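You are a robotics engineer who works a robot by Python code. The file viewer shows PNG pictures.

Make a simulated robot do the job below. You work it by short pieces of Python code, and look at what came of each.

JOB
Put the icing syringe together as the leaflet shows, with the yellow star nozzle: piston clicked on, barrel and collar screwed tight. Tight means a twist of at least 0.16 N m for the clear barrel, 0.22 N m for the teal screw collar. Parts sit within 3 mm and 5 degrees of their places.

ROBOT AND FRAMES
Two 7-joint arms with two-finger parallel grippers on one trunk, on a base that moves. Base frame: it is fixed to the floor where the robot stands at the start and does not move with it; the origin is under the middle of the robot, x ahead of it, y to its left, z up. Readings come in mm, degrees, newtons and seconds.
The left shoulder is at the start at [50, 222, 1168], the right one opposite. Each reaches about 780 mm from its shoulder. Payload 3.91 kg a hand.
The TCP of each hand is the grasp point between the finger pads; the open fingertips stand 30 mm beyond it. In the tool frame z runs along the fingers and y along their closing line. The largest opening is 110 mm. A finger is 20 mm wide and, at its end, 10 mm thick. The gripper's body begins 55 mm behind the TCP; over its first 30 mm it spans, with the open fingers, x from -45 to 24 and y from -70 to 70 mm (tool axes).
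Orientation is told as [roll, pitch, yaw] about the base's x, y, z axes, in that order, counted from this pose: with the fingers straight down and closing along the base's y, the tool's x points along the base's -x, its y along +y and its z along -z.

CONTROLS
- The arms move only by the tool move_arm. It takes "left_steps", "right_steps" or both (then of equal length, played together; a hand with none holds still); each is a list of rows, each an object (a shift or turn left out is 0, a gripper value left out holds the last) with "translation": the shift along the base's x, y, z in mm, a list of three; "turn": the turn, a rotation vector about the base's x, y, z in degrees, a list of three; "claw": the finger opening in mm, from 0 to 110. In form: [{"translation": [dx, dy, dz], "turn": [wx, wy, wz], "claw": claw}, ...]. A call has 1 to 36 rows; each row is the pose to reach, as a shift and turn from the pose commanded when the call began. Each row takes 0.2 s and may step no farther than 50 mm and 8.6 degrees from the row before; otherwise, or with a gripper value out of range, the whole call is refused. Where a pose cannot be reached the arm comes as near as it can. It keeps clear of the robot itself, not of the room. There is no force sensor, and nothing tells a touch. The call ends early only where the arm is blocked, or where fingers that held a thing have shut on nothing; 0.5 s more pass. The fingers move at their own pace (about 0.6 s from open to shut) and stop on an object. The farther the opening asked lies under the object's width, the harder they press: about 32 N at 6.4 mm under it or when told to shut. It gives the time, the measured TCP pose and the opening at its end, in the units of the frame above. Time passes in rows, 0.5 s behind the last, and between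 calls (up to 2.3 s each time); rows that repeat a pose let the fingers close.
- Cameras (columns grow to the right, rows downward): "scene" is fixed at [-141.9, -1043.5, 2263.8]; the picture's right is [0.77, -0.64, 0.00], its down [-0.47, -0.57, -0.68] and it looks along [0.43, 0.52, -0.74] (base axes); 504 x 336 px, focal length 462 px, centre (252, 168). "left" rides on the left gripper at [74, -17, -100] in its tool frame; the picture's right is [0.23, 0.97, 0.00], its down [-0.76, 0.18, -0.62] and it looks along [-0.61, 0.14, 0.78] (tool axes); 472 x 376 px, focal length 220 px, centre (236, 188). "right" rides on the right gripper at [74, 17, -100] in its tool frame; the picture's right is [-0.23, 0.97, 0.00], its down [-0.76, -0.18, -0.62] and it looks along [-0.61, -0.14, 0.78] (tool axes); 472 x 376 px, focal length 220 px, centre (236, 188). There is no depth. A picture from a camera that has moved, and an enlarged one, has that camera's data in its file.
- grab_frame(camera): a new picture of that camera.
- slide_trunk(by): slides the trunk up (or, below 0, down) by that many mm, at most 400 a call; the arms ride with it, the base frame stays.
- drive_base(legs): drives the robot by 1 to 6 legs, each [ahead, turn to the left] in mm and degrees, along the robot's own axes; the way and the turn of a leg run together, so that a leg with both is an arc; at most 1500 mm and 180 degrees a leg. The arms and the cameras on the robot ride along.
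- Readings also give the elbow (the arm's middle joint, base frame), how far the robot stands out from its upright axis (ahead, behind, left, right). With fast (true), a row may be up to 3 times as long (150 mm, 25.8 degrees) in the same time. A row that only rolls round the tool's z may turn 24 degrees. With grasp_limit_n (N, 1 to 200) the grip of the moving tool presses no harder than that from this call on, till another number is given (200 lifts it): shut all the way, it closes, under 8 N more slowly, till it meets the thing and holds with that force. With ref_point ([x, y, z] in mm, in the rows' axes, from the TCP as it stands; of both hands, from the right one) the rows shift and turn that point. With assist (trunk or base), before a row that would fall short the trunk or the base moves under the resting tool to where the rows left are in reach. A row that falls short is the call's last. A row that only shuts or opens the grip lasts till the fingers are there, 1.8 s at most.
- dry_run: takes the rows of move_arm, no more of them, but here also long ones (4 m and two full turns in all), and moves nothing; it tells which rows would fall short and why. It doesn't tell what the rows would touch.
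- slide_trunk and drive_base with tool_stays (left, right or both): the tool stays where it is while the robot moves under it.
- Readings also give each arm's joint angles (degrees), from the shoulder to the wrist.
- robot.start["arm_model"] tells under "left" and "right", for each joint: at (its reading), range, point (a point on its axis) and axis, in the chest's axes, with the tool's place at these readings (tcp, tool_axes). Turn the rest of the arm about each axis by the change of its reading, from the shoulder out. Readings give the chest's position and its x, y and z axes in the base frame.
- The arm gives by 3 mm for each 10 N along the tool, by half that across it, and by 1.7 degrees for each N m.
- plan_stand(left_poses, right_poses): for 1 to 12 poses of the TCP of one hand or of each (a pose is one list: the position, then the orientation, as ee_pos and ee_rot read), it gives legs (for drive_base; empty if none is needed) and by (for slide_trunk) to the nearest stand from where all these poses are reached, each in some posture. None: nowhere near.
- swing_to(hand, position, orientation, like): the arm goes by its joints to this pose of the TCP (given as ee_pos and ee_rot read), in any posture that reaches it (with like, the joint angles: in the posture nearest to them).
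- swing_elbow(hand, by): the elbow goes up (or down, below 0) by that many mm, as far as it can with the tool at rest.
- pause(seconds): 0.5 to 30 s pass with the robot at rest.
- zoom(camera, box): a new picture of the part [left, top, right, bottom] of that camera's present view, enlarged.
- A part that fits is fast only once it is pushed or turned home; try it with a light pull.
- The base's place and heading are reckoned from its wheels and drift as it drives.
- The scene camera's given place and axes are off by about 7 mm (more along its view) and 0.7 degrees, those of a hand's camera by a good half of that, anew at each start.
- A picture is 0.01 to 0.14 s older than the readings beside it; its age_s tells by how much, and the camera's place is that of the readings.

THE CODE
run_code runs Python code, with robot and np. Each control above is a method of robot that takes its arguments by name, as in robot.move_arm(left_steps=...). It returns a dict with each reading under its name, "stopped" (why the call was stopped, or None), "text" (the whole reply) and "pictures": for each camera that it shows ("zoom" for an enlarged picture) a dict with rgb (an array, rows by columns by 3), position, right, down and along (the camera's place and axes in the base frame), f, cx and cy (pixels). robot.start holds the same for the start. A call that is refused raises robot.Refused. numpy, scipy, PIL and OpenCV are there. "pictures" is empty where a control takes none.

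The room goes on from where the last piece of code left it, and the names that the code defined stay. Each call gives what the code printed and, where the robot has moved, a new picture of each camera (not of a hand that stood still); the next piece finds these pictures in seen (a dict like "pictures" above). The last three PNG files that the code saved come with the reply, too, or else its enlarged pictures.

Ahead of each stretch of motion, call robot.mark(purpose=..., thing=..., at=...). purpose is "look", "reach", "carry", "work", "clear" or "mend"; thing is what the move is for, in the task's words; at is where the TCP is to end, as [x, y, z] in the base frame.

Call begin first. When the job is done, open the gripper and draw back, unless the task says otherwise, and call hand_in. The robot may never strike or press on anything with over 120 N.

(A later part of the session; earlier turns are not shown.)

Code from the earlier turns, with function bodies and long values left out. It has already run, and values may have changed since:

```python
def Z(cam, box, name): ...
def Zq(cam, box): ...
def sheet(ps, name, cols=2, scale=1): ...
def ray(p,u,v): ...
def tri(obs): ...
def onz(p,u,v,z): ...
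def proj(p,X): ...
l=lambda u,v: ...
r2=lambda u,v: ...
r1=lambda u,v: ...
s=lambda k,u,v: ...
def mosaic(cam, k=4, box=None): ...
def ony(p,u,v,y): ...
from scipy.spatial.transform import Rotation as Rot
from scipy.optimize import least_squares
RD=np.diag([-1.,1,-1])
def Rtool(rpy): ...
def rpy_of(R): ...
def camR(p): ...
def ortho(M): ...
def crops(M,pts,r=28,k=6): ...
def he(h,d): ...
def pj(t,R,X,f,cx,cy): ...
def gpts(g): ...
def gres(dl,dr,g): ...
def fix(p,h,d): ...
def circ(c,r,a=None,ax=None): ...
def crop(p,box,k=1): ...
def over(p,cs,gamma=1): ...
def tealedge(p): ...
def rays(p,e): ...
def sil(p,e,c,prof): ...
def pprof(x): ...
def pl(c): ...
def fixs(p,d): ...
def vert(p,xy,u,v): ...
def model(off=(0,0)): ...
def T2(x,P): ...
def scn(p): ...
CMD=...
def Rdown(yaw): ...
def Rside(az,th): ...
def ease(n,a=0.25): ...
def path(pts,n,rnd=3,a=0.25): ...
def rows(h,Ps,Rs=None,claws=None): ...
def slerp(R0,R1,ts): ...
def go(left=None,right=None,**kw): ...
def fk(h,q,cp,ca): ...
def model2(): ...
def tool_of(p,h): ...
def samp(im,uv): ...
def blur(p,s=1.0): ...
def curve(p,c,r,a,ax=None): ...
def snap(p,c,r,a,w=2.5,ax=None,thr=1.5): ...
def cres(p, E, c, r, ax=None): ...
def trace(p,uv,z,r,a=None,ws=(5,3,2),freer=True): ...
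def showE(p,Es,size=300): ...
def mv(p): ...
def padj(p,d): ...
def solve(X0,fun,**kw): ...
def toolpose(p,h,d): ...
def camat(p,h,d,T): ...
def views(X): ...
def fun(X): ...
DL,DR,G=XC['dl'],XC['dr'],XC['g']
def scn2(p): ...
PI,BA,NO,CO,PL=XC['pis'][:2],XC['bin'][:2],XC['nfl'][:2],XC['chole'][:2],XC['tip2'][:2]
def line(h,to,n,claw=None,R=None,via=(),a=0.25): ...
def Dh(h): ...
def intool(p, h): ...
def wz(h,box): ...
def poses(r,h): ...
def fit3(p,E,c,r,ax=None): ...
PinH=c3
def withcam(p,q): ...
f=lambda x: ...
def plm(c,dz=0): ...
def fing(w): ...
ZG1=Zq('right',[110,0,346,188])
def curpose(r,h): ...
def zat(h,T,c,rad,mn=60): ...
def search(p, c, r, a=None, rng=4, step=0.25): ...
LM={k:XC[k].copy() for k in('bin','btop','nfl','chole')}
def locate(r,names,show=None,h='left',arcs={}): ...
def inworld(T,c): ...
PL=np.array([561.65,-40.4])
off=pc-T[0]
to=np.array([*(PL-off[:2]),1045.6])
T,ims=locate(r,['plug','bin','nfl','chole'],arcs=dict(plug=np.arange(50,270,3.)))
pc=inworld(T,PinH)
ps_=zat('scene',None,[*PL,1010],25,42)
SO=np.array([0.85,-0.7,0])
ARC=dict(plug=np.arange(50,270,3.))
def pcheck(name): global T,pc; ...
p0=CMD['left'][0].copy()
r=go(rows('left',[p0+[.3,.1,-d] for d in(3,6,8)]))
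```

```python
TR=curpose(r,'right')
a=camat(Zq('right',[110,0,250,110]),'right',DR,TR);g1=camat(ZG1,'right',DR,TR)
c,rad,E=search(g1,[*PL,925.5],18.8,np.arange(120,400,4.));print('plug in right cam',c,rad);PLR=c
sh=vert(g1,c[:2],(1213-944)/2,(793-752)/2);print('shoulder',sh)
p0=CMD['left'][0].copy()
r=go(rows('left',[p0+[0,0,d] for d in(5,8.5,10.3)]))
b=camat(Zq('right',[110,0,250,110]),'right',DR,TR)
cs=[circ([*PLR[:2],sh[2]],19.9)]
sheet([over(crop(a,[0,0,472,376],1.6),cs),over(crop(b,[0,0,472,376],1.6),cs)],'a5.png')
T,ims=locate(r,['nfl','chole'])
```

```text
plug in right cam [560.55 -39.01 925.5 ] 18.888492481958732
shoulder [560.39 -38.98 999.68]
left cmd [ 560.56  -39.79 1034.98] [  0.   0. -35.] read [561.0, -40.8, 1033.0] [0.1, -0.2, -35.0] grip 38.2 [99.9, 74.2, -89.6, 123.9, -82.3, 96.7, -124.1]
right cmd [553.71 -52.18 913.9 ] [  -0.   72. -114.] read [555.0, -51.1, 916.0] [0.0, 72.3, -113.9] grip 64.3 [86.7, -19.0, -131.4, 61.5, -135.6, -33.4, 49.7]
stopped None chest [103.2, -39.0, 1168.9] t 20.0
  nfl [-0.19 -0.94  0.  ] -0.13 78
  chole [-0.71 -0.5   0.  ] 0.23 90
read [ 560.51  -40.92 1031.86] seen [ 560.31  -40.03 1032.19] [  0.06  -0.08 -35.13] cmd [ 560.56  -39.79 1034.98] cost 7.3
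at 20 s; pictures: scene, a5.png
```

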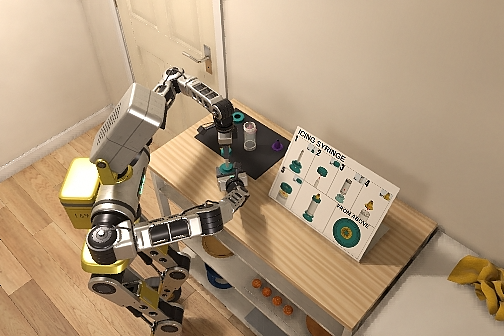

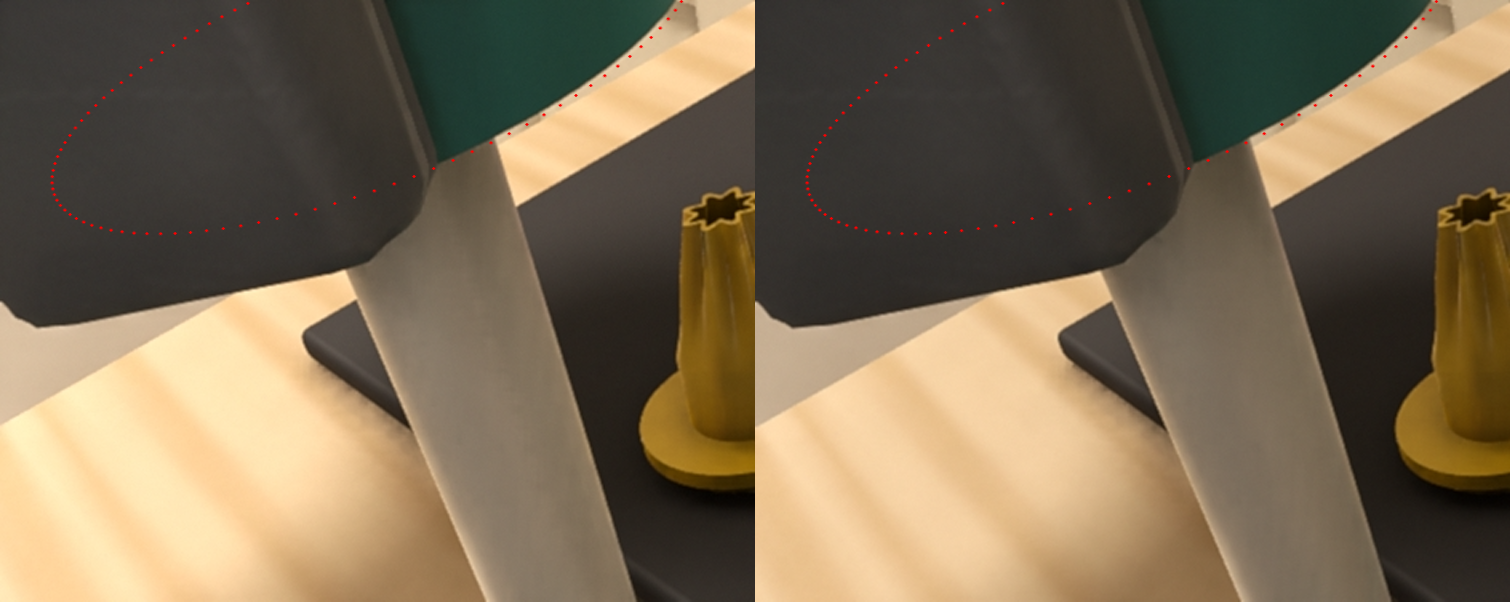

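```python
YAW=-35.
def yrows(Ps,yaws,claws=None):
    s=rows('left',Ps,None,claws)
    for d,y in zip(s,yaws):d['turn']=[0,0,float(y-YAW)]
    return s
def gol(s,**kw):
    global YAW,r
    r=go(s,**kw);YAW+=s[-1].get('turn',[0,0,0])[2];print('yaw',YAW,[l for l in r['text'].split('\n') if 'left joints allow' in l]);return r
p0=CMD['left'][0]-[0,0,2.5];n=21
Ps=path([p0,p0+[0,0,65],[*BA,1100],[*BA,1000]],n)
ys=YAW+140*np.r_[ease(19,.12),1,1];print(np.diff(ys).max())
for p in Ps:print(p,round(np.hypot(*(p[:2]-PL)),1),round(np.hypot(*(p[:2]-BA)),1))
S1=yrows([p0],[YAW],72)+yrows(Ps,ys,72)
Ps2=path([[*BA,1000],[*BA,1160],[*PL,1170],[*PL,1143]],8);S2=yrows(Ps2,np.linspace(120,248,8))+yrows([np.array([*PL,1035.])]*4,[248,140,30,-76])
print(robot.dry_run(left_steps=S1+S2)['text'])
```

```text
8.067124949454112
[ 560.56  -39.79 1036.66] 1.2 172.9
[ 560.56  -39.79 1044.08] 1.2 172.9
[ 560.56  -39.79 1054.75] 1.2 172.9
[ 562.21  -39.2  1068.5 ] 1.3 171.2
[ 570.04  -36.41 1082.85] 9.3 162.8
[ 583.99  -31.43 1090.94] 24.1 148.0
[ 599.53  -25.88 1095.14] 40.6 131.5
[ 615.43  -20.2  1097.39] 57.5 114.6
[ 631.45  -14.48 1098.55] 74.5 97.6
[ 647.49   -8.75 1098.82] 91.5 80.6
[ 663.52   -3.03 1098.08] 108.5 63.6
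[ 679.4     2.64 1095.82] 125.4 46.7
[ 694.85    8.16 1091.33] 141.8 30.3
[ 708.85   13.16 1083.26] 156.6 15.4
[ 717.98   16.42 1069.47] 166.3 5.8
[ 722.02   17.86 1053.14] 170.6 1.5
[ 723.4    18.35 1036.2 ] 172.1 0.0
[ 723.4    18.35 1022.28] 172.1 0.0
[ 723.4    18.35 1011.61] 172.1 0.0
[ 723.4    18.35 1004.18] 172.1 0.0
[ 723.4    18.35 1000.  ] 172.1 0.0
every row is in reach
at 20 s; pictures: scene
```

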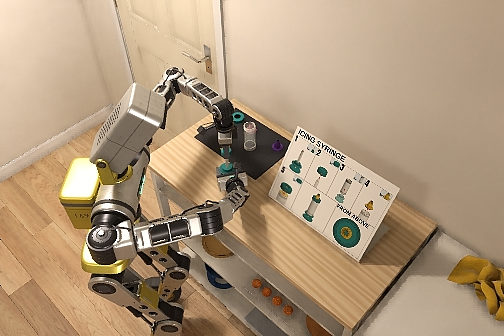

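```python
n=19
Ps=path([p0,p0+[0,0,65],[*BA,1100],[*BA,1052]],n);ys=YAW+140*ease(n,.12)
robot.mark(purpose='reach',thing='clear barrel',at=[*map(float,BA),1000.])
gol(yrows([p0],[YAW],72)+yrows(Ps,ys,72))
T,ims=locate(r,['bin','btop']);sheet(ims,'a6.png',3)
```

```text
left cmd [ 723.4    18.35 1052.  ] [  0.   0. 105.] read [721.1, 16.2, 1050.4] [-0.1, 0.0, 105.0] grip 72.3 [103.3, 73.0, -93.2, 88.2, -86.5, 99.7, -18.9]
right cmd [553.71 -52.18 913.9 ] [  -0.   72. -114.] read [554.9, -50.8, 915.9] [0.1, 72.3, -113.9] grip 64.3 [86.8, -19.0, -131.3, 61.5, -135.6, -33.4, 49.8]
stopped None chest [103.1, -38.1, 1167.9] t 24.3
yaw 105.0 ["left joints allow a turn about the tool's z of: [150.0, -190.0]"]
  bin [-2.45  1.58  0.  ] -0.09 71
  btop [-2.47  1.22  0.  ] -0.14 88
read [ 721.09   16.38 1050.52] seen [ 723.78   14.75 1051.44] [ -0.07  -0.03 104.96] cmd [ 723.4    18.35 1052.  ] cost 6.5
at 24 s; pictures: scene, left, a6.png
```

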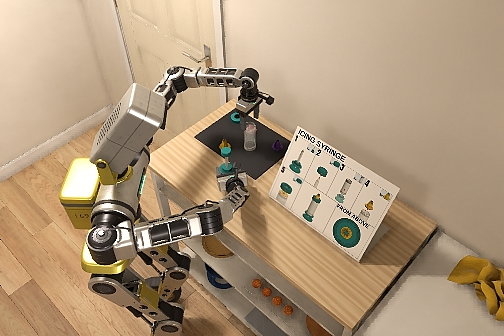

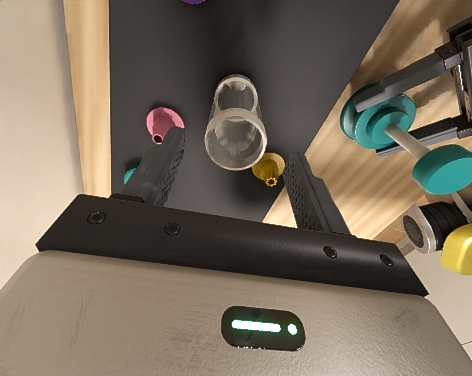

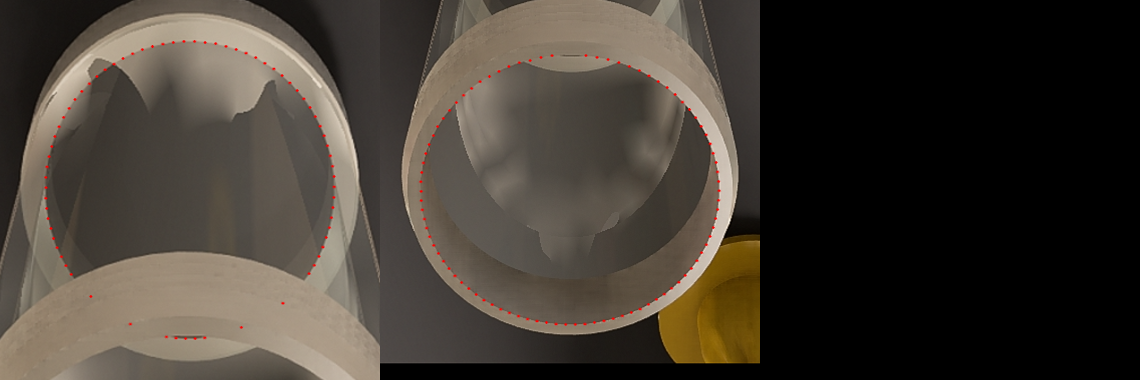

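```python
T6=T;CMD['left'][0]=T[0].copy()
s_=line('left',[BA[0],BA[1]-0.6,1000.5],5)
gol(s_+[dict(s_[-1],claw=0)],grasp_limit_n=10)
T0=(np.zeros(3),RD)
def inhand(c0,rad,a=None,rng=3):
    zt=zat('left',T0,c0,rad+3);c,rr_,E=search(zt,c0,rad,a,rng=rng);c3=fit3(zt,E,c,rad);print('in hand',c,round(rr_,2),'3d',c3,len(E));return c,c3,showE(zt,[E],500),(zt,E)
print(curpose(r,'left')[0])
t_=inhand([0,0,4.7],20.95);b_=inhand([0,0,-101.4],20.96)
sheet([t_[2],b_[2]],'a7.png')
```

```text
left cmd [ 723.4    17.75 1000.5 ] [  0.   0. 105.] read [722.2, 20.5, 1001.6] [-0.2, 0.0, 104.8] grip 47.3 [97.4, 74.8, -94.8, 89.9, -88.2, 92.4, -19.3]
right cmd [553.71 -52.18 913.9 ] [  -0.   72. -114.] read [554.8, -50.8, 915.9] [0.1, 72.3, -113.9] grip 64.3 [86.8, -19.0, -131.3, 61.5, -135.6, -33.4, 49.8]
stopped None chest [102.9, -38.2, 1167.9] t 27.8
yaw 105.0 ["left joints allow a turn about the tool's z of: [150.0, -190.0]"]
[ 721.67   21.04 1001.62]
in hand [-1.31  0.03  4.7 ] 20.76 3d [-0.65  0.19  3.8 ] 83
in hand [  -0.83    0.84 -101.4 ] 20.86 3d [  -0.46    0.93 -102.44] 82
at 28 s; pictures: scene, left, a7.png
```

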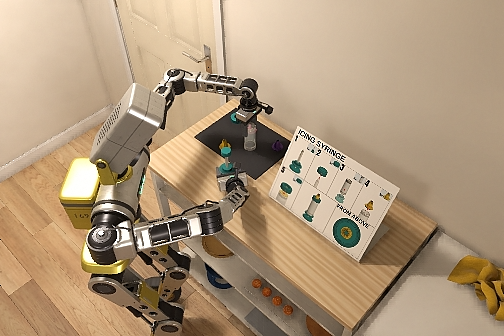

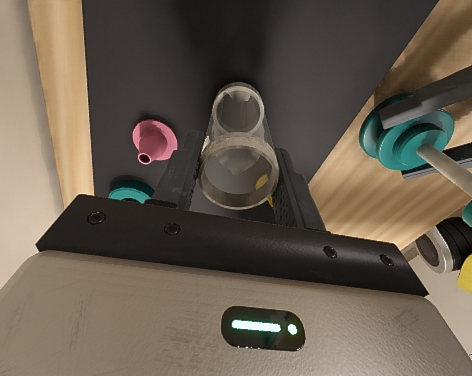

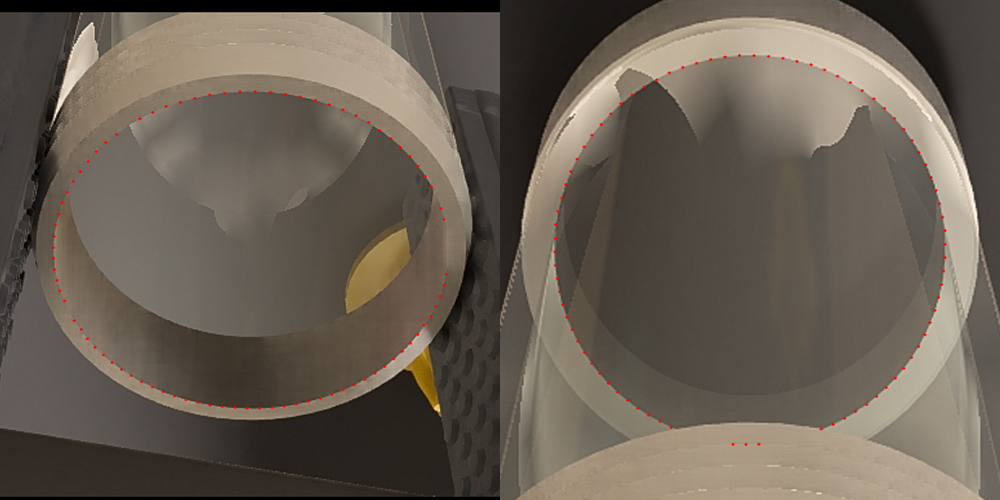

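```python
BT,BB=t_[1],b_[1]
CMD['left'][0]=np.array([723.4,18.4,1001.3]);p0=CMD['left'][0].copy();n=19
Ps=path([p0,p0+[0,0,165],[*PL,1185],[*PL,1145]],n);ys=YAW+143*ease(n,.12);print(np.diff(ys).max())
print([(round(np.hypot(*(p[:2]-PL))),round(p[2]-117.4)) for p in Ps])
robot.mark(purpose='carry',thing='clear barrel',at=[*map(float,PL),1040.])
gol(yrows(Ps,ys))
T=curpose(r,'left');print(T[0],rpy_of(T[1]))
t_=inhand(BT,20.95);b_=inhand(BB,20.96)
zl=zat('left',T,[*PL,985],42);ps_=zat('scene',None,[*PL,1025],30,42)
sheet([over(crop(zl,[0,0,472,376],2),[circ([*PL,1016],17.92),circ(LM['plug'][:3],18.8)],.8),crop(ps_,[0,0,504,336],2)],'a8.png')
```

```text
8.239991912656706
[(172, 889), (172, 899), (172, 914), (172, 933), (172, 954), (170, 976), (167, 997), (160, 1017), (147, 1034), (130, 1046), (110, 1054), (89, 1058), (67, 1060), (46, 1061), (24, 1061), (6, 1055), (0, 1043), (0, 1033), (0, 1028)]
left cmd [ 561.65  -40.4  1145.  ] [   0.    0. -112.] read [559.6, -37.1, 1145.2] [-0.1, 0.0, -111.8] grip 47.3 [125.5, 68.9, -97.1, 115.0, -66.7, 108.0, 158.0]
right cmd [553.71 -52.18 913.9 ] [  -0.   72. -114.] read [554.9, -50.8, 915.9] [0.1, 72.3, -113.9] grip 64.3 [86.8, -19.0, -131.3, 61.6, -135.6, -33.4, 49.7]
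stopped None chest [103.1, -38.2, 1167.5] t 32.0
yaw 248.0 ["left joints allow a turn about the tool's z of: [330.0, -10.0]"]
[ 559.78  -37.57 1145.18] [  -0.1     0.01 -111.82]
in hand [-0.62  0.19  3.8 ] 20.94 3d [-0.59  0.19  3.75] 87
in hand [  -0.43    0.88 -102.44] 20.98 3d [  -0.48    0.87 -102.3 ] 77
at 32 s; pictures: scene, left
```

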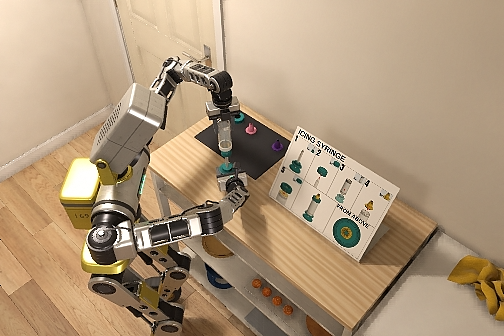

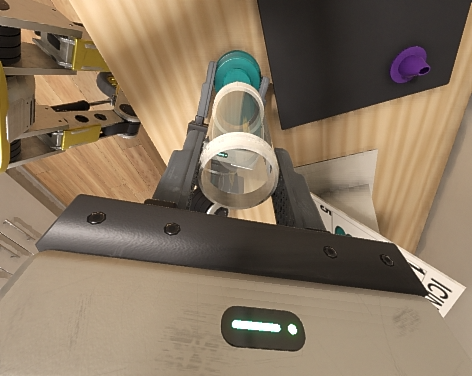

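View /workdir/runs/start0/a8.png

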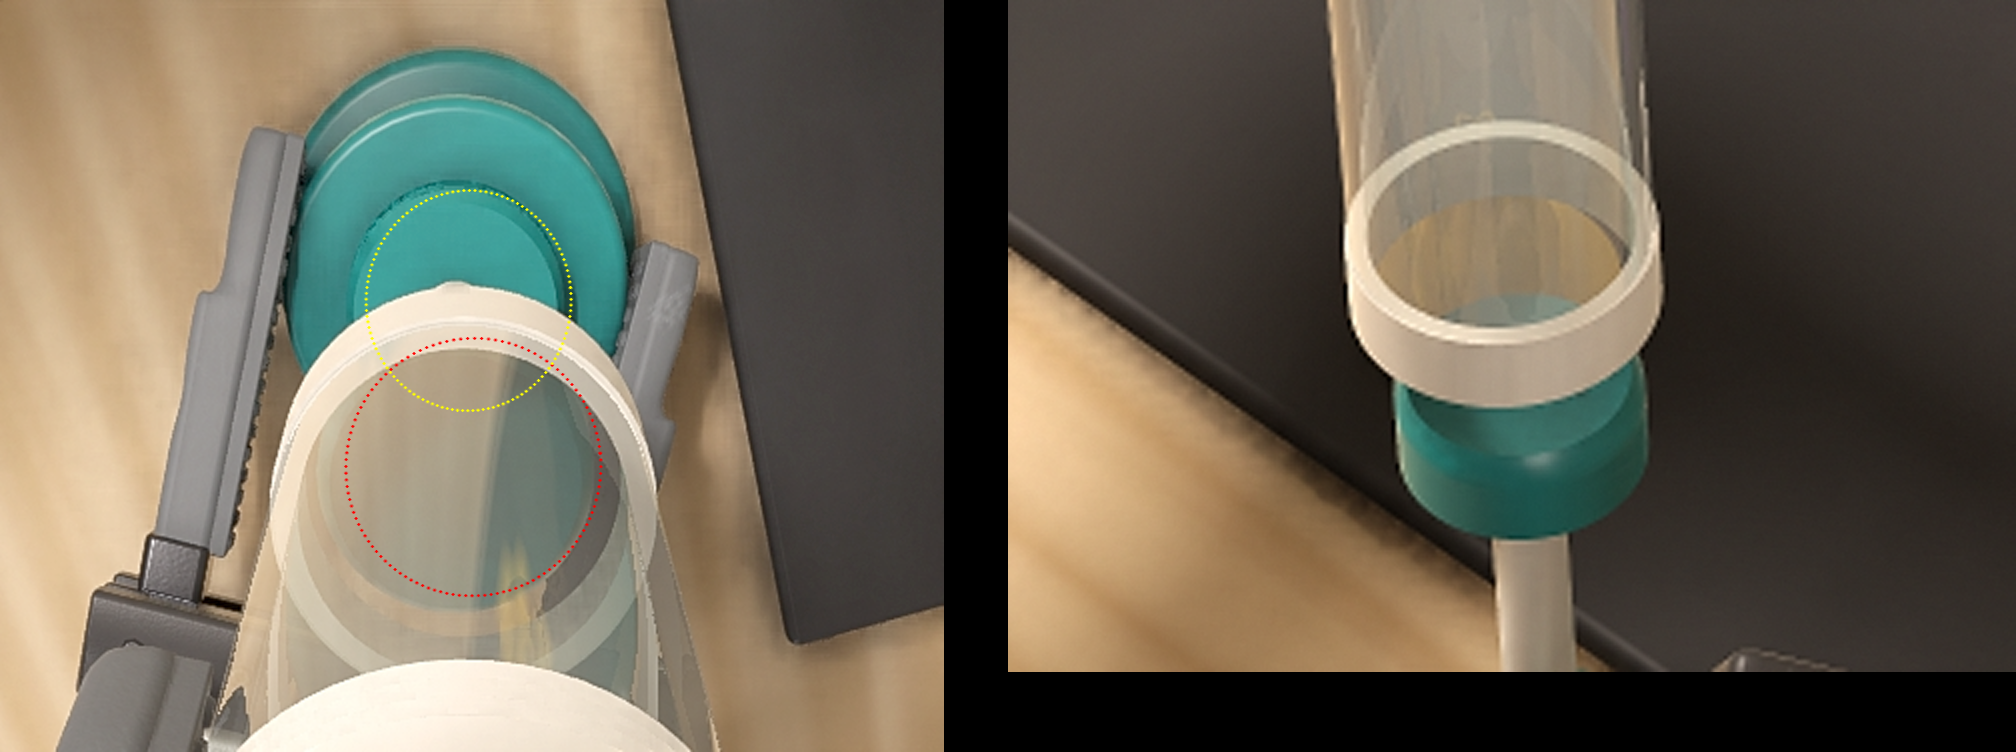

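```python
ring=inworld(T,BB);print('ring by reading',ring)
zl=zat('left',T,[*PL,925.5],24,40)
c1,rad,E1=search(zl,LM['plug'][:3],18.8,np.arange(-15,180,3.),rng=5);print('plug by left',c1,rad,'needed',c1[:2]-ring[:2])
zp=zat('left',T,[*PL,1016],24,40)
c4,rad,E4=search(zp,[*c1[:2],1016],17.92,np.arange(200,330,3.),rng=1.5);print('piston by left',c4,rad,'needed',c4[:2]-ring[:2])
c2,rad,E2=search(ps_,ring,20.96,rng=5);print('ring scene',c2,rad)
c3,rad,E3=search(ps_,[*PL,998.8],19.9,np.arange(150,325,3.),rng=4);print('piston bottom scene',c3,rad,'needed',c3[:2]-c2[:2])
c5,rad,E5=search(ps_,[*c3[:2],1016],17.92,np.arange(160,340,3.),rng=1.5);print('piston top scene',c5,rad,'needed',c5[:2]-c2[:2])
sheet([showE(zl,[E1],500),showE(zp,[E4],500),showE(ps_,[E2,E3,E5],500)],'a9.png',3)
import time;time.sleep(.3)
```

```text
ring by reading [ 560.65  -37.41 1042.74]
plug by left [559.27 -39.13 925.5 ] 19.579353191017763 needed [-1.38 -1.72]
piston by left [ 559.52  -42.03 1016.  ] 17.901569706106528 needed [-1.13 -4.61]
ring scene [ 564.17  -35.59 1042.74] 20.92282548839723
piston bottom scene [562.34 -40.19 998.8 ] 19.870151800605743 needed [-1.83 -4.6 ]
piston top scene [ 562.2   -40.53 1016.  ] 17.737242060564185 needed [-1.97 -4.94]
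at 32 s; pictures: a9.png
```

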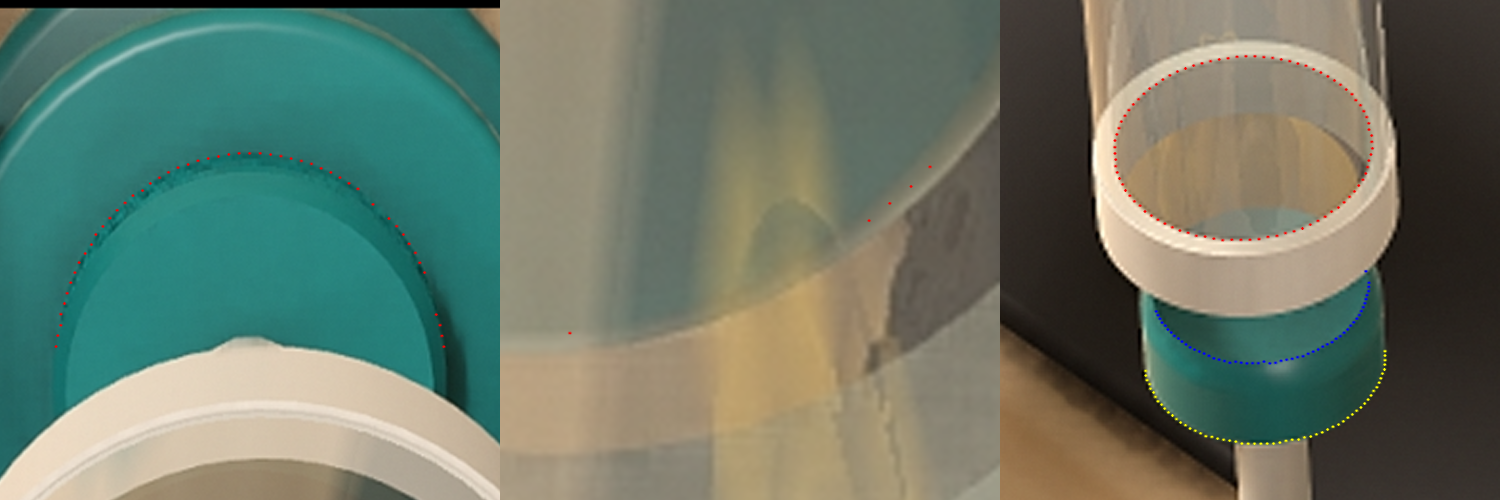

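```python
DL=DL.copy();DL[0]+=1.7;BT=BT-[1.7,0,0];BB=BB-[1.7,0,0]
_cp=curpose
def curpose(r,h):
    p,R=_cp(r,h);return (p+[1.8,-.1,.3] if h=='left' else p),R
CMD['left'][0]=curpose(r,'left')[0];p0=CMD['left'][0]+[-1.6,-4.7,0];print(p0)
gol(rows('left',[p0-[0,0,d] for d in(2,6,12,20,26)]))
def bcheck(name,zb):
    global T,TR
    T=curpose(r,'left');TR=curpose(r,'right');t_=inhand(BT,20.95,rng=1.5);b_=inhand(BB,20.96,rng=2)
    print('top',inworld(T,t_[1]),'ring',inworld(T,b_[1]))
    pr_=camat(Zq('right',[60,0,360,240]),'right',DR,TR)
    sheet([over(crop(pr_,[0,0,472,376],1.8),[circ([*PLR[:2],zb],24.5)]),crop(zat('scene',None,[*PL,zb+10],30,42),[0,0,504,336],1.8)],name);time.sleep(.3)
bcheck('a10.png',1002)
```

```text
[ 559.98  -42.37 1145.48]
left cmd [ 559.98  -42.37 1119.48] [   0.    0. -112.] read [557.4, -43.7, 1118.7] [-0.1, 0.1, -111.9] grip 47.3 [122.4, 69.4, -98.2, 117.9, -69.3, 104.3, 159.0]
right cmd [553.71 -52.18 913.9 ] [  -0.   72. -114.] read [554.9, -50.9, 915.9] [0.1, 72.3, -113.9] grip 64.3 [86.8, -19.0, -131.3, 61.6, -135.6, -33.4, 49.7]
stopped None chest [103.1, -38.1, 1167.5] t 33.4
yaw 248.0 ["left joints allow a turn about the tool's z of: [330.0, -10.0]"]
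in hand [-2.21  0.17  3.8 ] 20.87 3d [-1.95  0.23  3.44] 85
in hand [  -2.93    0.85 -102.44] 20.94 3d [  -2.88    0.86 -102.6 ] 80
top [ 559.68  -41.97 1122.84] ring [ 560.58  -41.07 1016.8 ]
at 33 s; pictures: scene, left, a10.png
```

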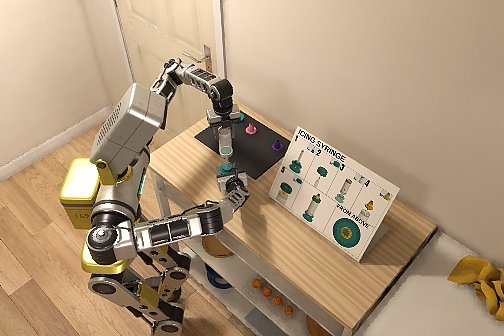

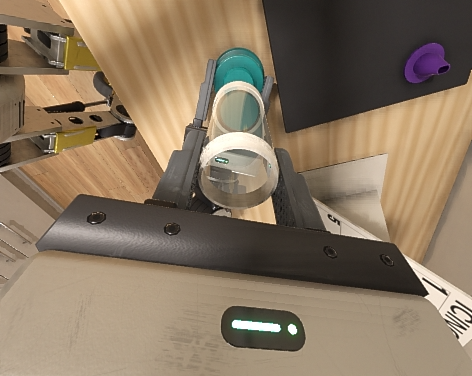

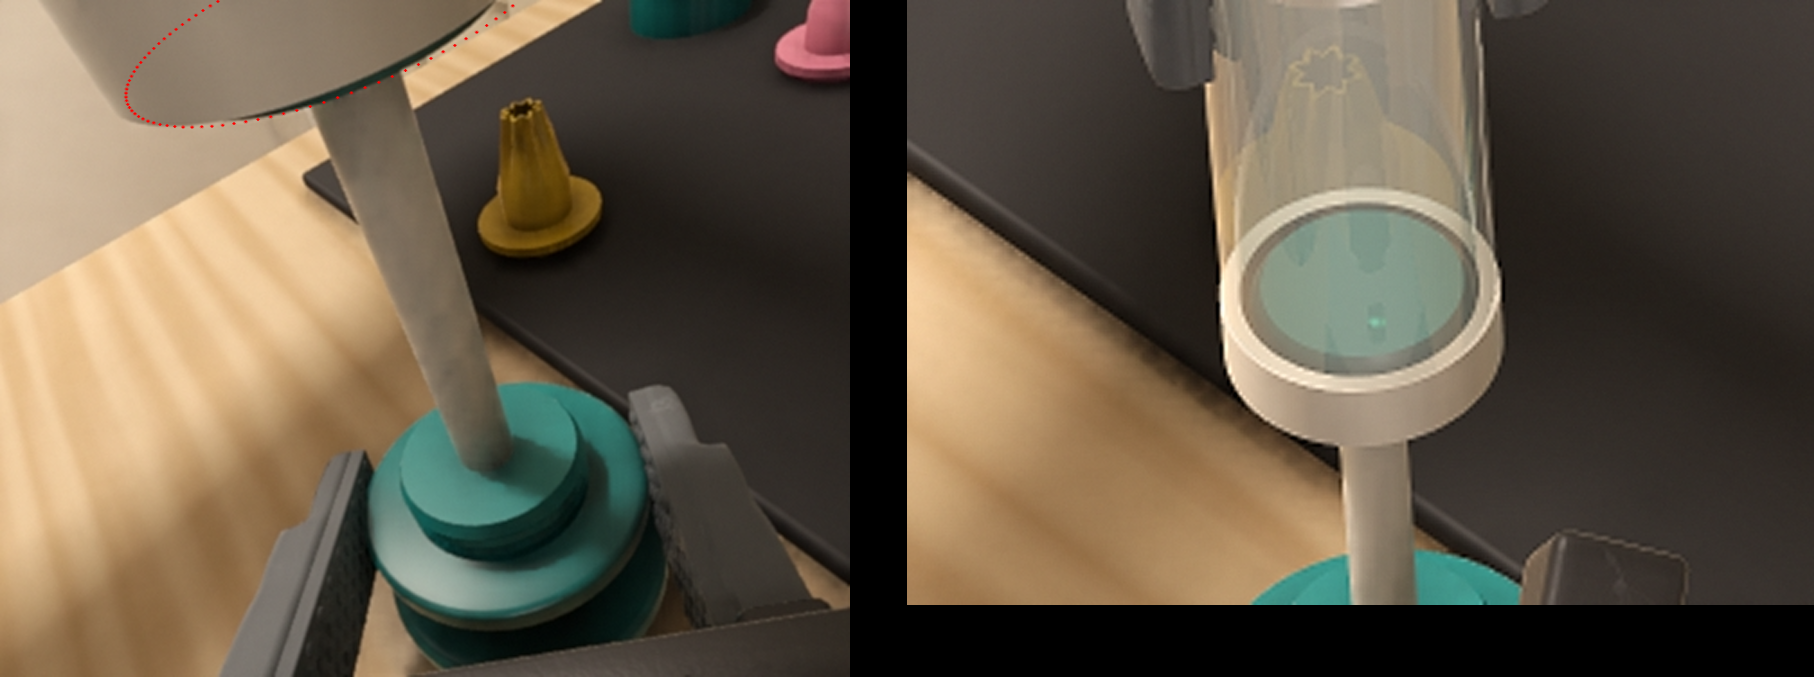

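```python
p0=CMD['left'][0]+[1.0,0.9,0]
gol(line('left',p0-[0,0,80],8,via=[p0-[0,0,8]],a=.4))
BT,BB=np.array([-1.95,.23,3.5]),np.array([-2.88,.86,-102.6])
bcheck('a11.png',922)
```

```text
left cmd [ 560.98  -41.47 1039.48] [   0.    0. -112.] read [559.3, -41.5, 1040.3] [-0.1, 0.1, -112.0] grip 47.2 [112.8, 73.5, -102.5, 123.5, -79.4, 94.4, 158.5]
right cmd [553.71 -52.18 913.9 ] [  -0.   72. -114.] read [554.8, -50.7, 916.0] [0.2, 72.3, -113.8] grip 64.3 [86.8, -19.0, -131.3, 61.6, -135.6, -33.4, 49.7]
stopped None chest [103.0, -38.2, 1167.6] t 35.3
yaw 248.0 ["left joints allow a turn about the tool's z of: [330.0, -10.0]"]
in hand [-2.18  0.21  3.5 ] 21.01 3d [-2.39  0.16  3.78] 87
in hand [  -1.46    0.32 -102.6 ] 20.97 3d [  -1.51    0.31 -102.46] 62
top [ 561.77  -40.01 1043.49] ring [561.47 -40.71 937.25]
at 35 s; pictures: scene, left, a11.png
```

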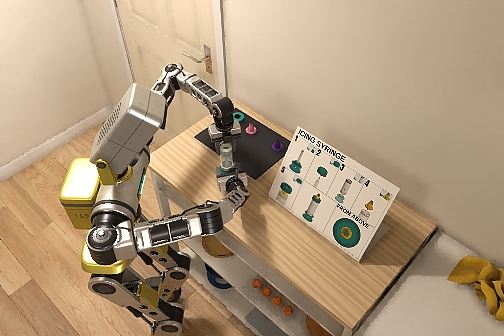

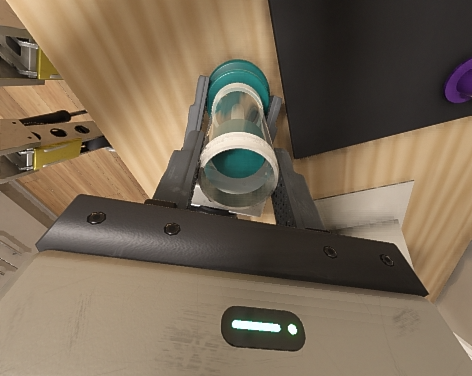

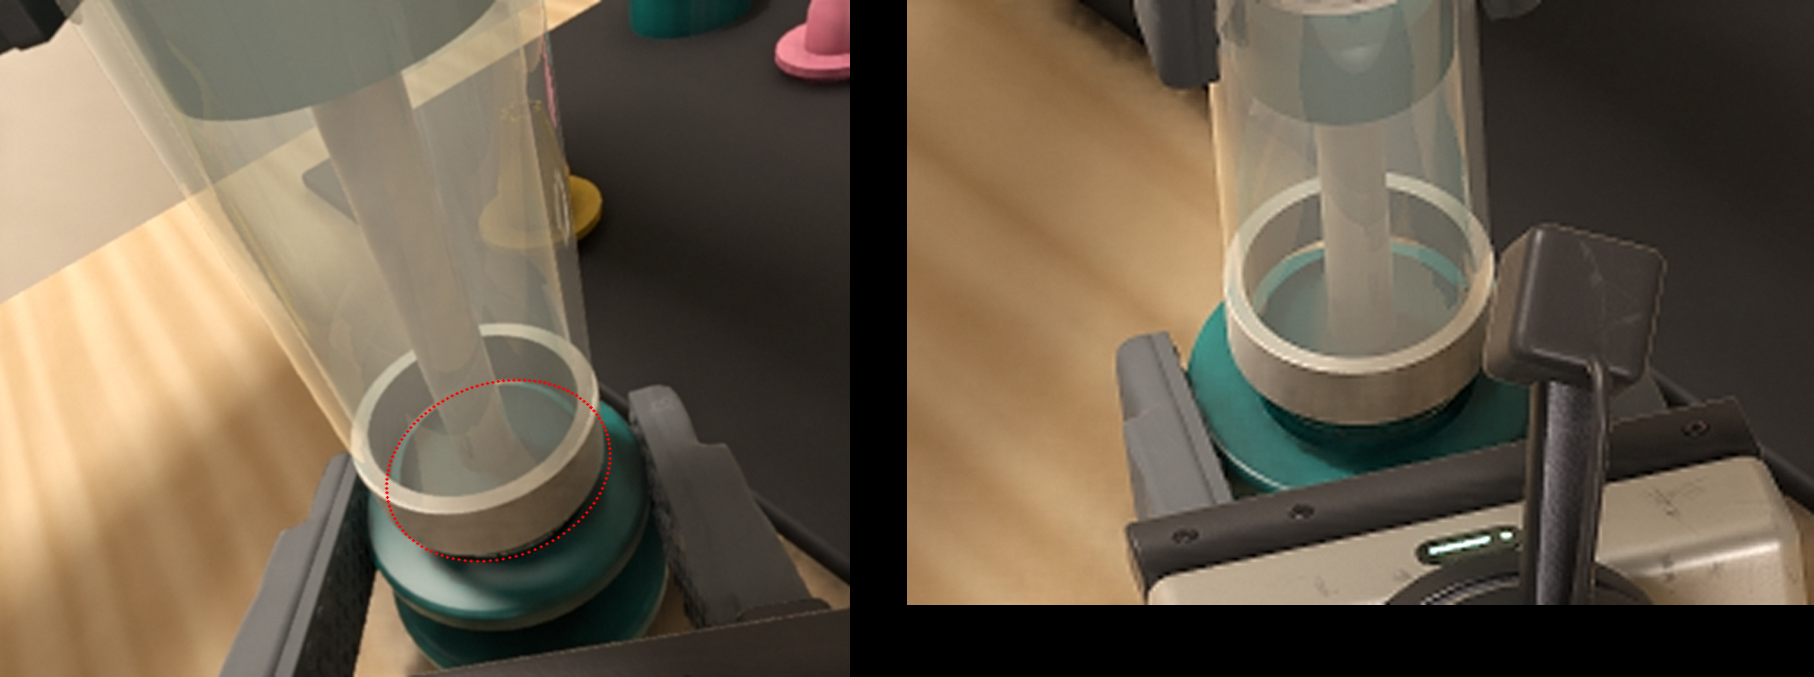

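```python
TRF=TR
def ringz(z0):
    best=None
    p=camat(Zq('right',[170,100,295,200]),'right',DR,TRF);im=blur(p,1.5);a=np.r_[np.arange(-190,45,3.)]
    for z in np.arange(z0-9,z0+4,.25):
        uv,n=curve(p,[*RC,z],20.96,a);s=(samp(im,uv+n*2)-samp(im,uv-n*2)).mean()
        if best is None or s>best[0]:best=(s,z)
    c,rad,E=search(p,[*RC,best[1]],20.96,a,rng=1);c3=fit3(p,E,c,20.96)
    z=least_squares(lambda x:cres(p,E,[*RC,x[0]],20.96),[c[2]]).x[0];print('ring z',round(z,2),'free',c3);return z,p
g1=camat(ZG1,'right',DR,TRF);c,rad,E=search(g1,[*PLR[:2],925.5],18.8,np.arange(120,400,4.),rng=1.5);RC=c[:2];print(RC,rad)
print(search(g1,[*RC,925.5],6.0,np.arange(170,330,4.),rng=.5)[:2])
rz,_=ringz(938)
BOX=[[0,100,80,164],[325,0,405,64],[345,170,425,234]]
def patches(): return [camat(Zq('right',b),'right',DR,TRF) for b in BOX]
PA=patches();sheet(PA,'a12.png',3)
robot.mark(purpose='work',thing='clear barrel',at=[*map(float,PL),1030.])
p0=CMD['left'][0].copy()
gol(rows('left',[p0-[0,0,d] for d in(3,6)]))
rz,p=ringz(934);print(curpose(r,'left')[0]);sheet([p],'a13.png',1,2);time.sleep(.3)
```

```text
[559.94 -37.99] 18.98382430669707
(array([560.03, -38.25, 925.5 ]), np.float64(5.718301786855653))
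ring z 938.11 free [559.63 -38.13 938.43]
left cmd [ 560.98  -41.47 1033.48] [   0.    0. -112.] read [558.9, -42.6, 1037.5] [0.0, 0.0, -111.9] grip 47.2 [112.4, 73.5, -102.5, 123.5, -79.8, 94.0, 158.5]
right cmd [553.71 -52.18 913.9 ] [  -0.   72. -114.] read [554.0, -50.7, 915.3] [0.0, 72.4, -113.9] grip 64.3 [86.6, -19.0, -131.3, 61.4, -135.6, -33.5, 49.7]
stopped None chest [101.6, -38.9, 1167.0] t 35.9
yaw 248.0 ["left joints allow a turn about the tool's z of: [330.0, -10.0]"]
ring z 936.85 free [559.9  -38.2  937.09]
[ 561.02  -42.22 1037.84]
at 36 s; pictures: scene, a12.png, a13.png
```

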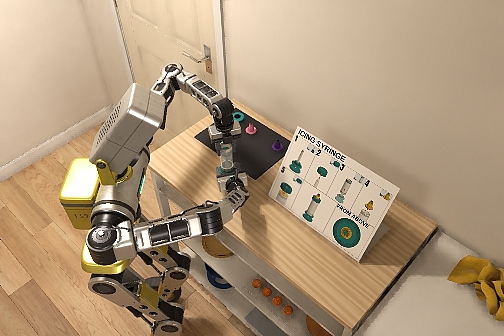

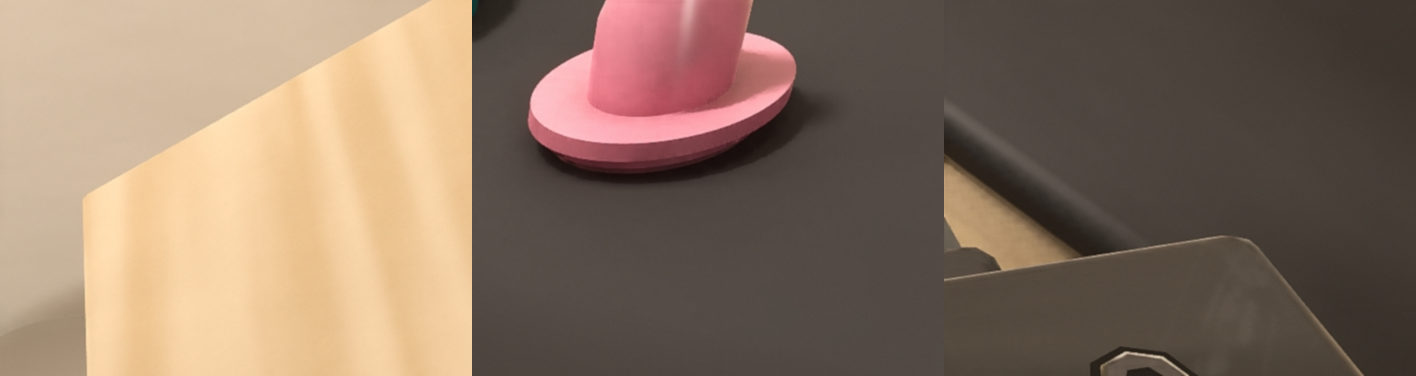

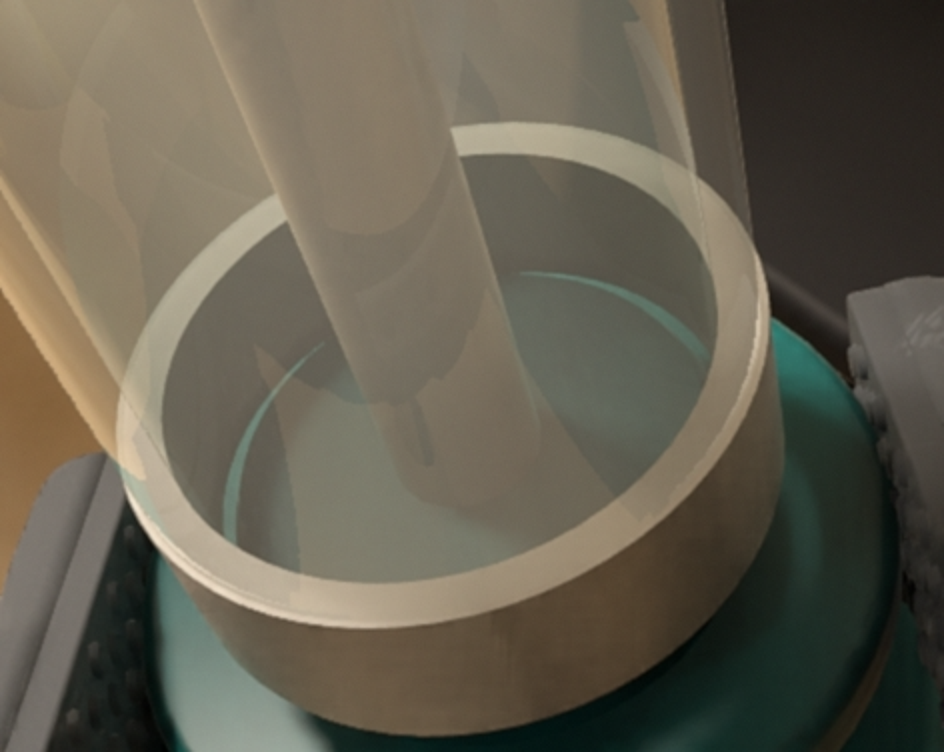

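```python
t_=inhand([-2.39,.16,3.8],20.95,rng=2.5);BT=t_[1]
def twist(deg,dz=0,ecc=(0,0),step=22,claw=None,pre=(),post=(),**kw):
    n=int(np.ceil(abs(deg)/step));f=np.arange(1,n+1)/n;p0=CMD['left'][0]
    e=lambda y:Rot.from_euler('z',y,degrees=True).apply([*ecc,0])
    Ps=[p0+e(YAW)-e(YAW+deg*t)+[0,0,dz*t] for t in f]
    return yrows(Ps,YAW+deg*f,claw)
s_=twist(-318,-0.5,BT[:2])
try: gol(s_)
except robot.Refused as ex:
    print('refused',ex);gol(s_,fast=True)
rz,p=ringz(934);print(curpose(r,'left')[0]);t_=inhand(BT,20.95,rng=2.5);sheet([p,t_[2]],'a14.png',2,1.5);time.sleep(.3)
```

```text
in hand [-1.61  0.42  3.8 ] 21.11 3d [-2.18  0.28  4.57] 87
left cmd [ 562.54  -41.7  1032.98] [  0.   0. -70.] read [560.9, -41.7, 1034.9] [-0.2, -0.2, -69.7] grip 47.1 [105.5, 73.9, -95.8, 123.5, -81.4, 95.0, -159.3]
right cmd [553.71 -52.18 913.9 ] [  -0.   72. -114.] read [554.1, -50.9, 915.3] [0.0, 72.4, -114.1] grip 64.3 [86.3, -19.1, -131.4, 61.1, -135.6, -33.5, 49.6]
stopped None chest [102.3, -38.7, 1169.7] t 39.3
yaw -70.0 ["left joints allow a turn about the tool's z of: [10.0, -330.0]"]
ring z 934.14 free [559.89 -38.3  934.49]
[ 562.12  -42.01 1034.38]
in hand [-1.38  0.45  4.57] 21.09 3d [-1.9   0.32  5.25] 87
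at 39 s; pictures: scene, left, a14.png
```

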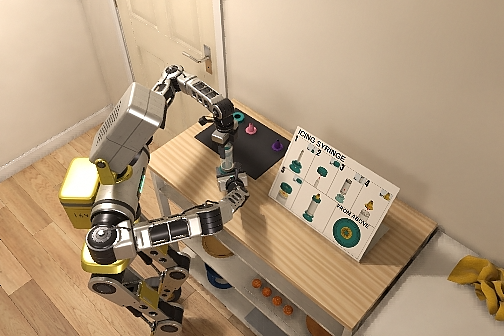

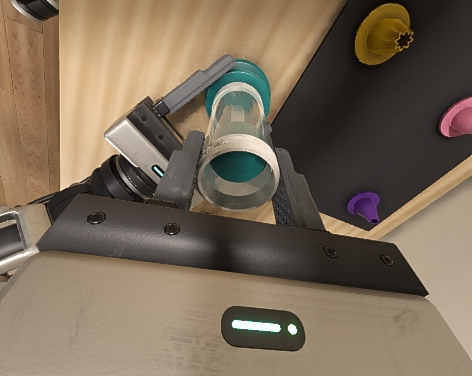

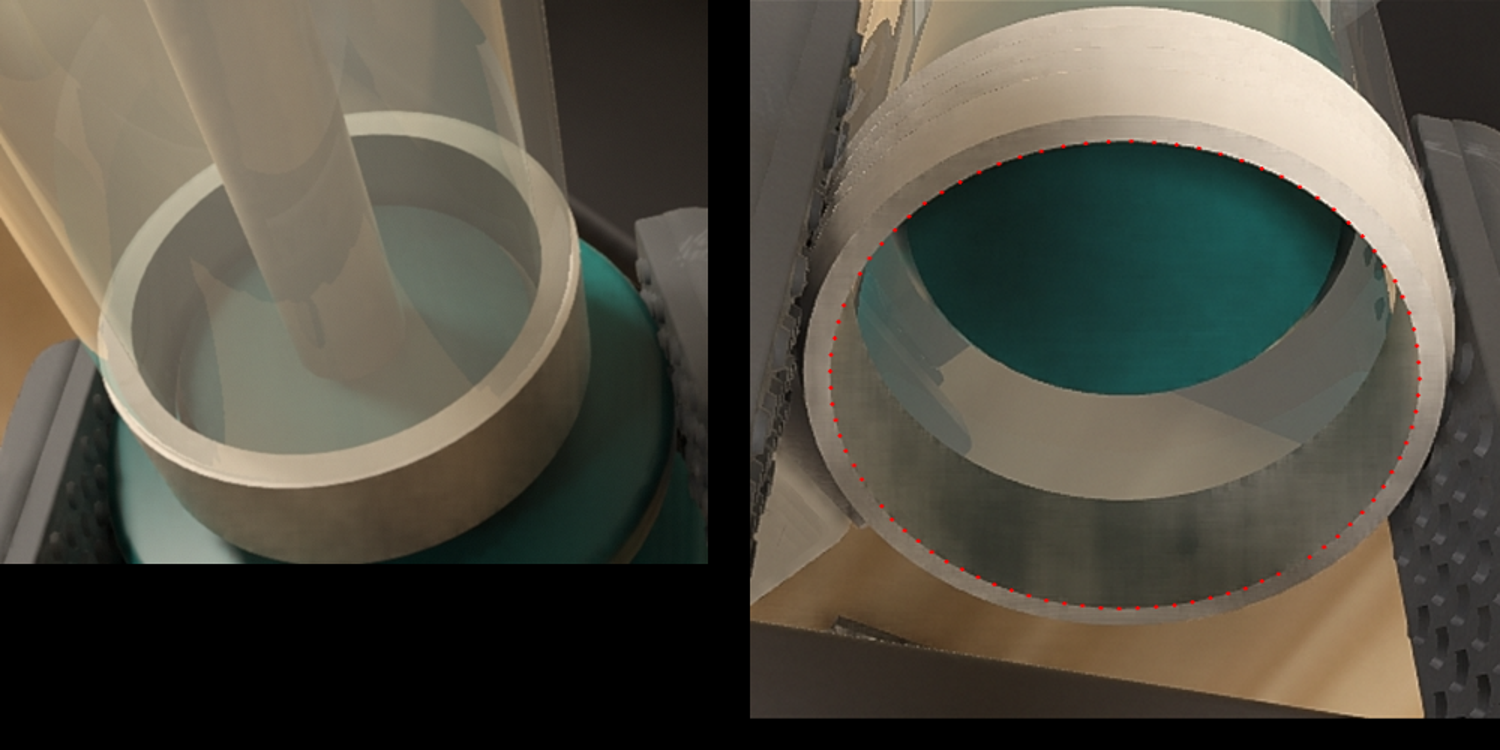

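```python
def rewind(deg,opn,shift=(0,0,0),step=23.5):
    p0=CMD['left'][0];n=int(np.ceil(deg/step));f=np.arange(1,n+1)/n
    s=yrows([p0],[YAW],opn)+yrows([p0+np.array(shift)*min(1,t*4) for t in f],YAW+deg*f,opn)
    return s+[dict(s[-1],claw=0)]
sh=Rot.from_euler('z',YAW,degrees=True).apply([-1.9,0.1,0])
gol(rewind(322,60,sh))
t_=inhand([0,.2,6.5],20.95,rng=2.5);BT=t_[1];print(curpose(r,'left')[0]);rz,p=ringz(934)
assert np.hypot(*BT[:2])<2.5 and abs(rz-934.1)<1
gol(twist(-326,-3.2,(0,0),step=23.5))
rz,p=ringz(932);print(curpose(r,'left')[0]);t_=inhand(BT,20.95,rng=2.5)
pr_=camat(Zq('right',[170,115,310,227]),'right',DR,TRF)
sheet([over(crop(pr_,[0,0,472,376],2.5),[circ([*RC,rz],24.5),circ([*RC,rz-14],24.5),circ([*RC,913.5],24.5),circ([*RC,913.5],31)],.8)],'a15.png',1);time.sleep(.3)
```

```text
left cmd [ 561.98  -39.88 1032.98] [   0.    0. -108.] read [560.3, -41.4, 1032.1] [-0.1, 0.2, -107.9] grip 47.5 [113.9, 73.6, -105.3, 123.7, -80.2, 93.0, 162.4]
right cmd [553.71 -52.18 913.9 ] [  -0.   72. -114.] read [554.2, -50.9, 915.4] [0.0, 72.4, -114.1] grip 64.3 [86.7, -19.0, -131.3, 61.4, -135.6, -33.5, 49.8]
stopped None chest [102.5, -39.0, 1168.5] t 44.3
yaw 252.0 ["left joints allow a turn about the tool's z of: [330.0, -10.0]"]
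in hand [0.58 0.47 6.5 ] 21.17 3d [-0.21  0.28  7.51] 85
[ 561.51  -40.61 1032.89]
ring z 934.13 free [559.88 -38.31 934.5 ]
left cmd [ 561.98  -39.88 1029.78] [  0.   0. -74.] read [559.4, -40.8, 1030.6] [-0.1, 0.1, -74.1] grip 47.5 [107.0, 74.1, -98.0, 123.6, -81.2, 94.5, -163.7]
right cmd [553.71 -52.18 913.9 ] [  -0.   72. -114.] read [554.4, -50.8, 915.4] [-0.4, 72.4, -114.5] grip 64.3 [86.8, -19.0, -131.3, 61.5, -135.5, -33.4, 49.9]
stopped None chest [102.7, -37.6, 1167.8] t 47.6
yaw -74.0 ["left joints allow a turn about the tool's z of: [0.0, -330.0]"]
ring z 931.42 free [559.9  -38.3  931.77]
[ 561.85  -40.67 1030.49]
in hand [-0.17  0.26  7.51] 20.92 3d [-0.05  0.29  7.37] 89
at 48 s; pictures: scene, left, a15.png
```

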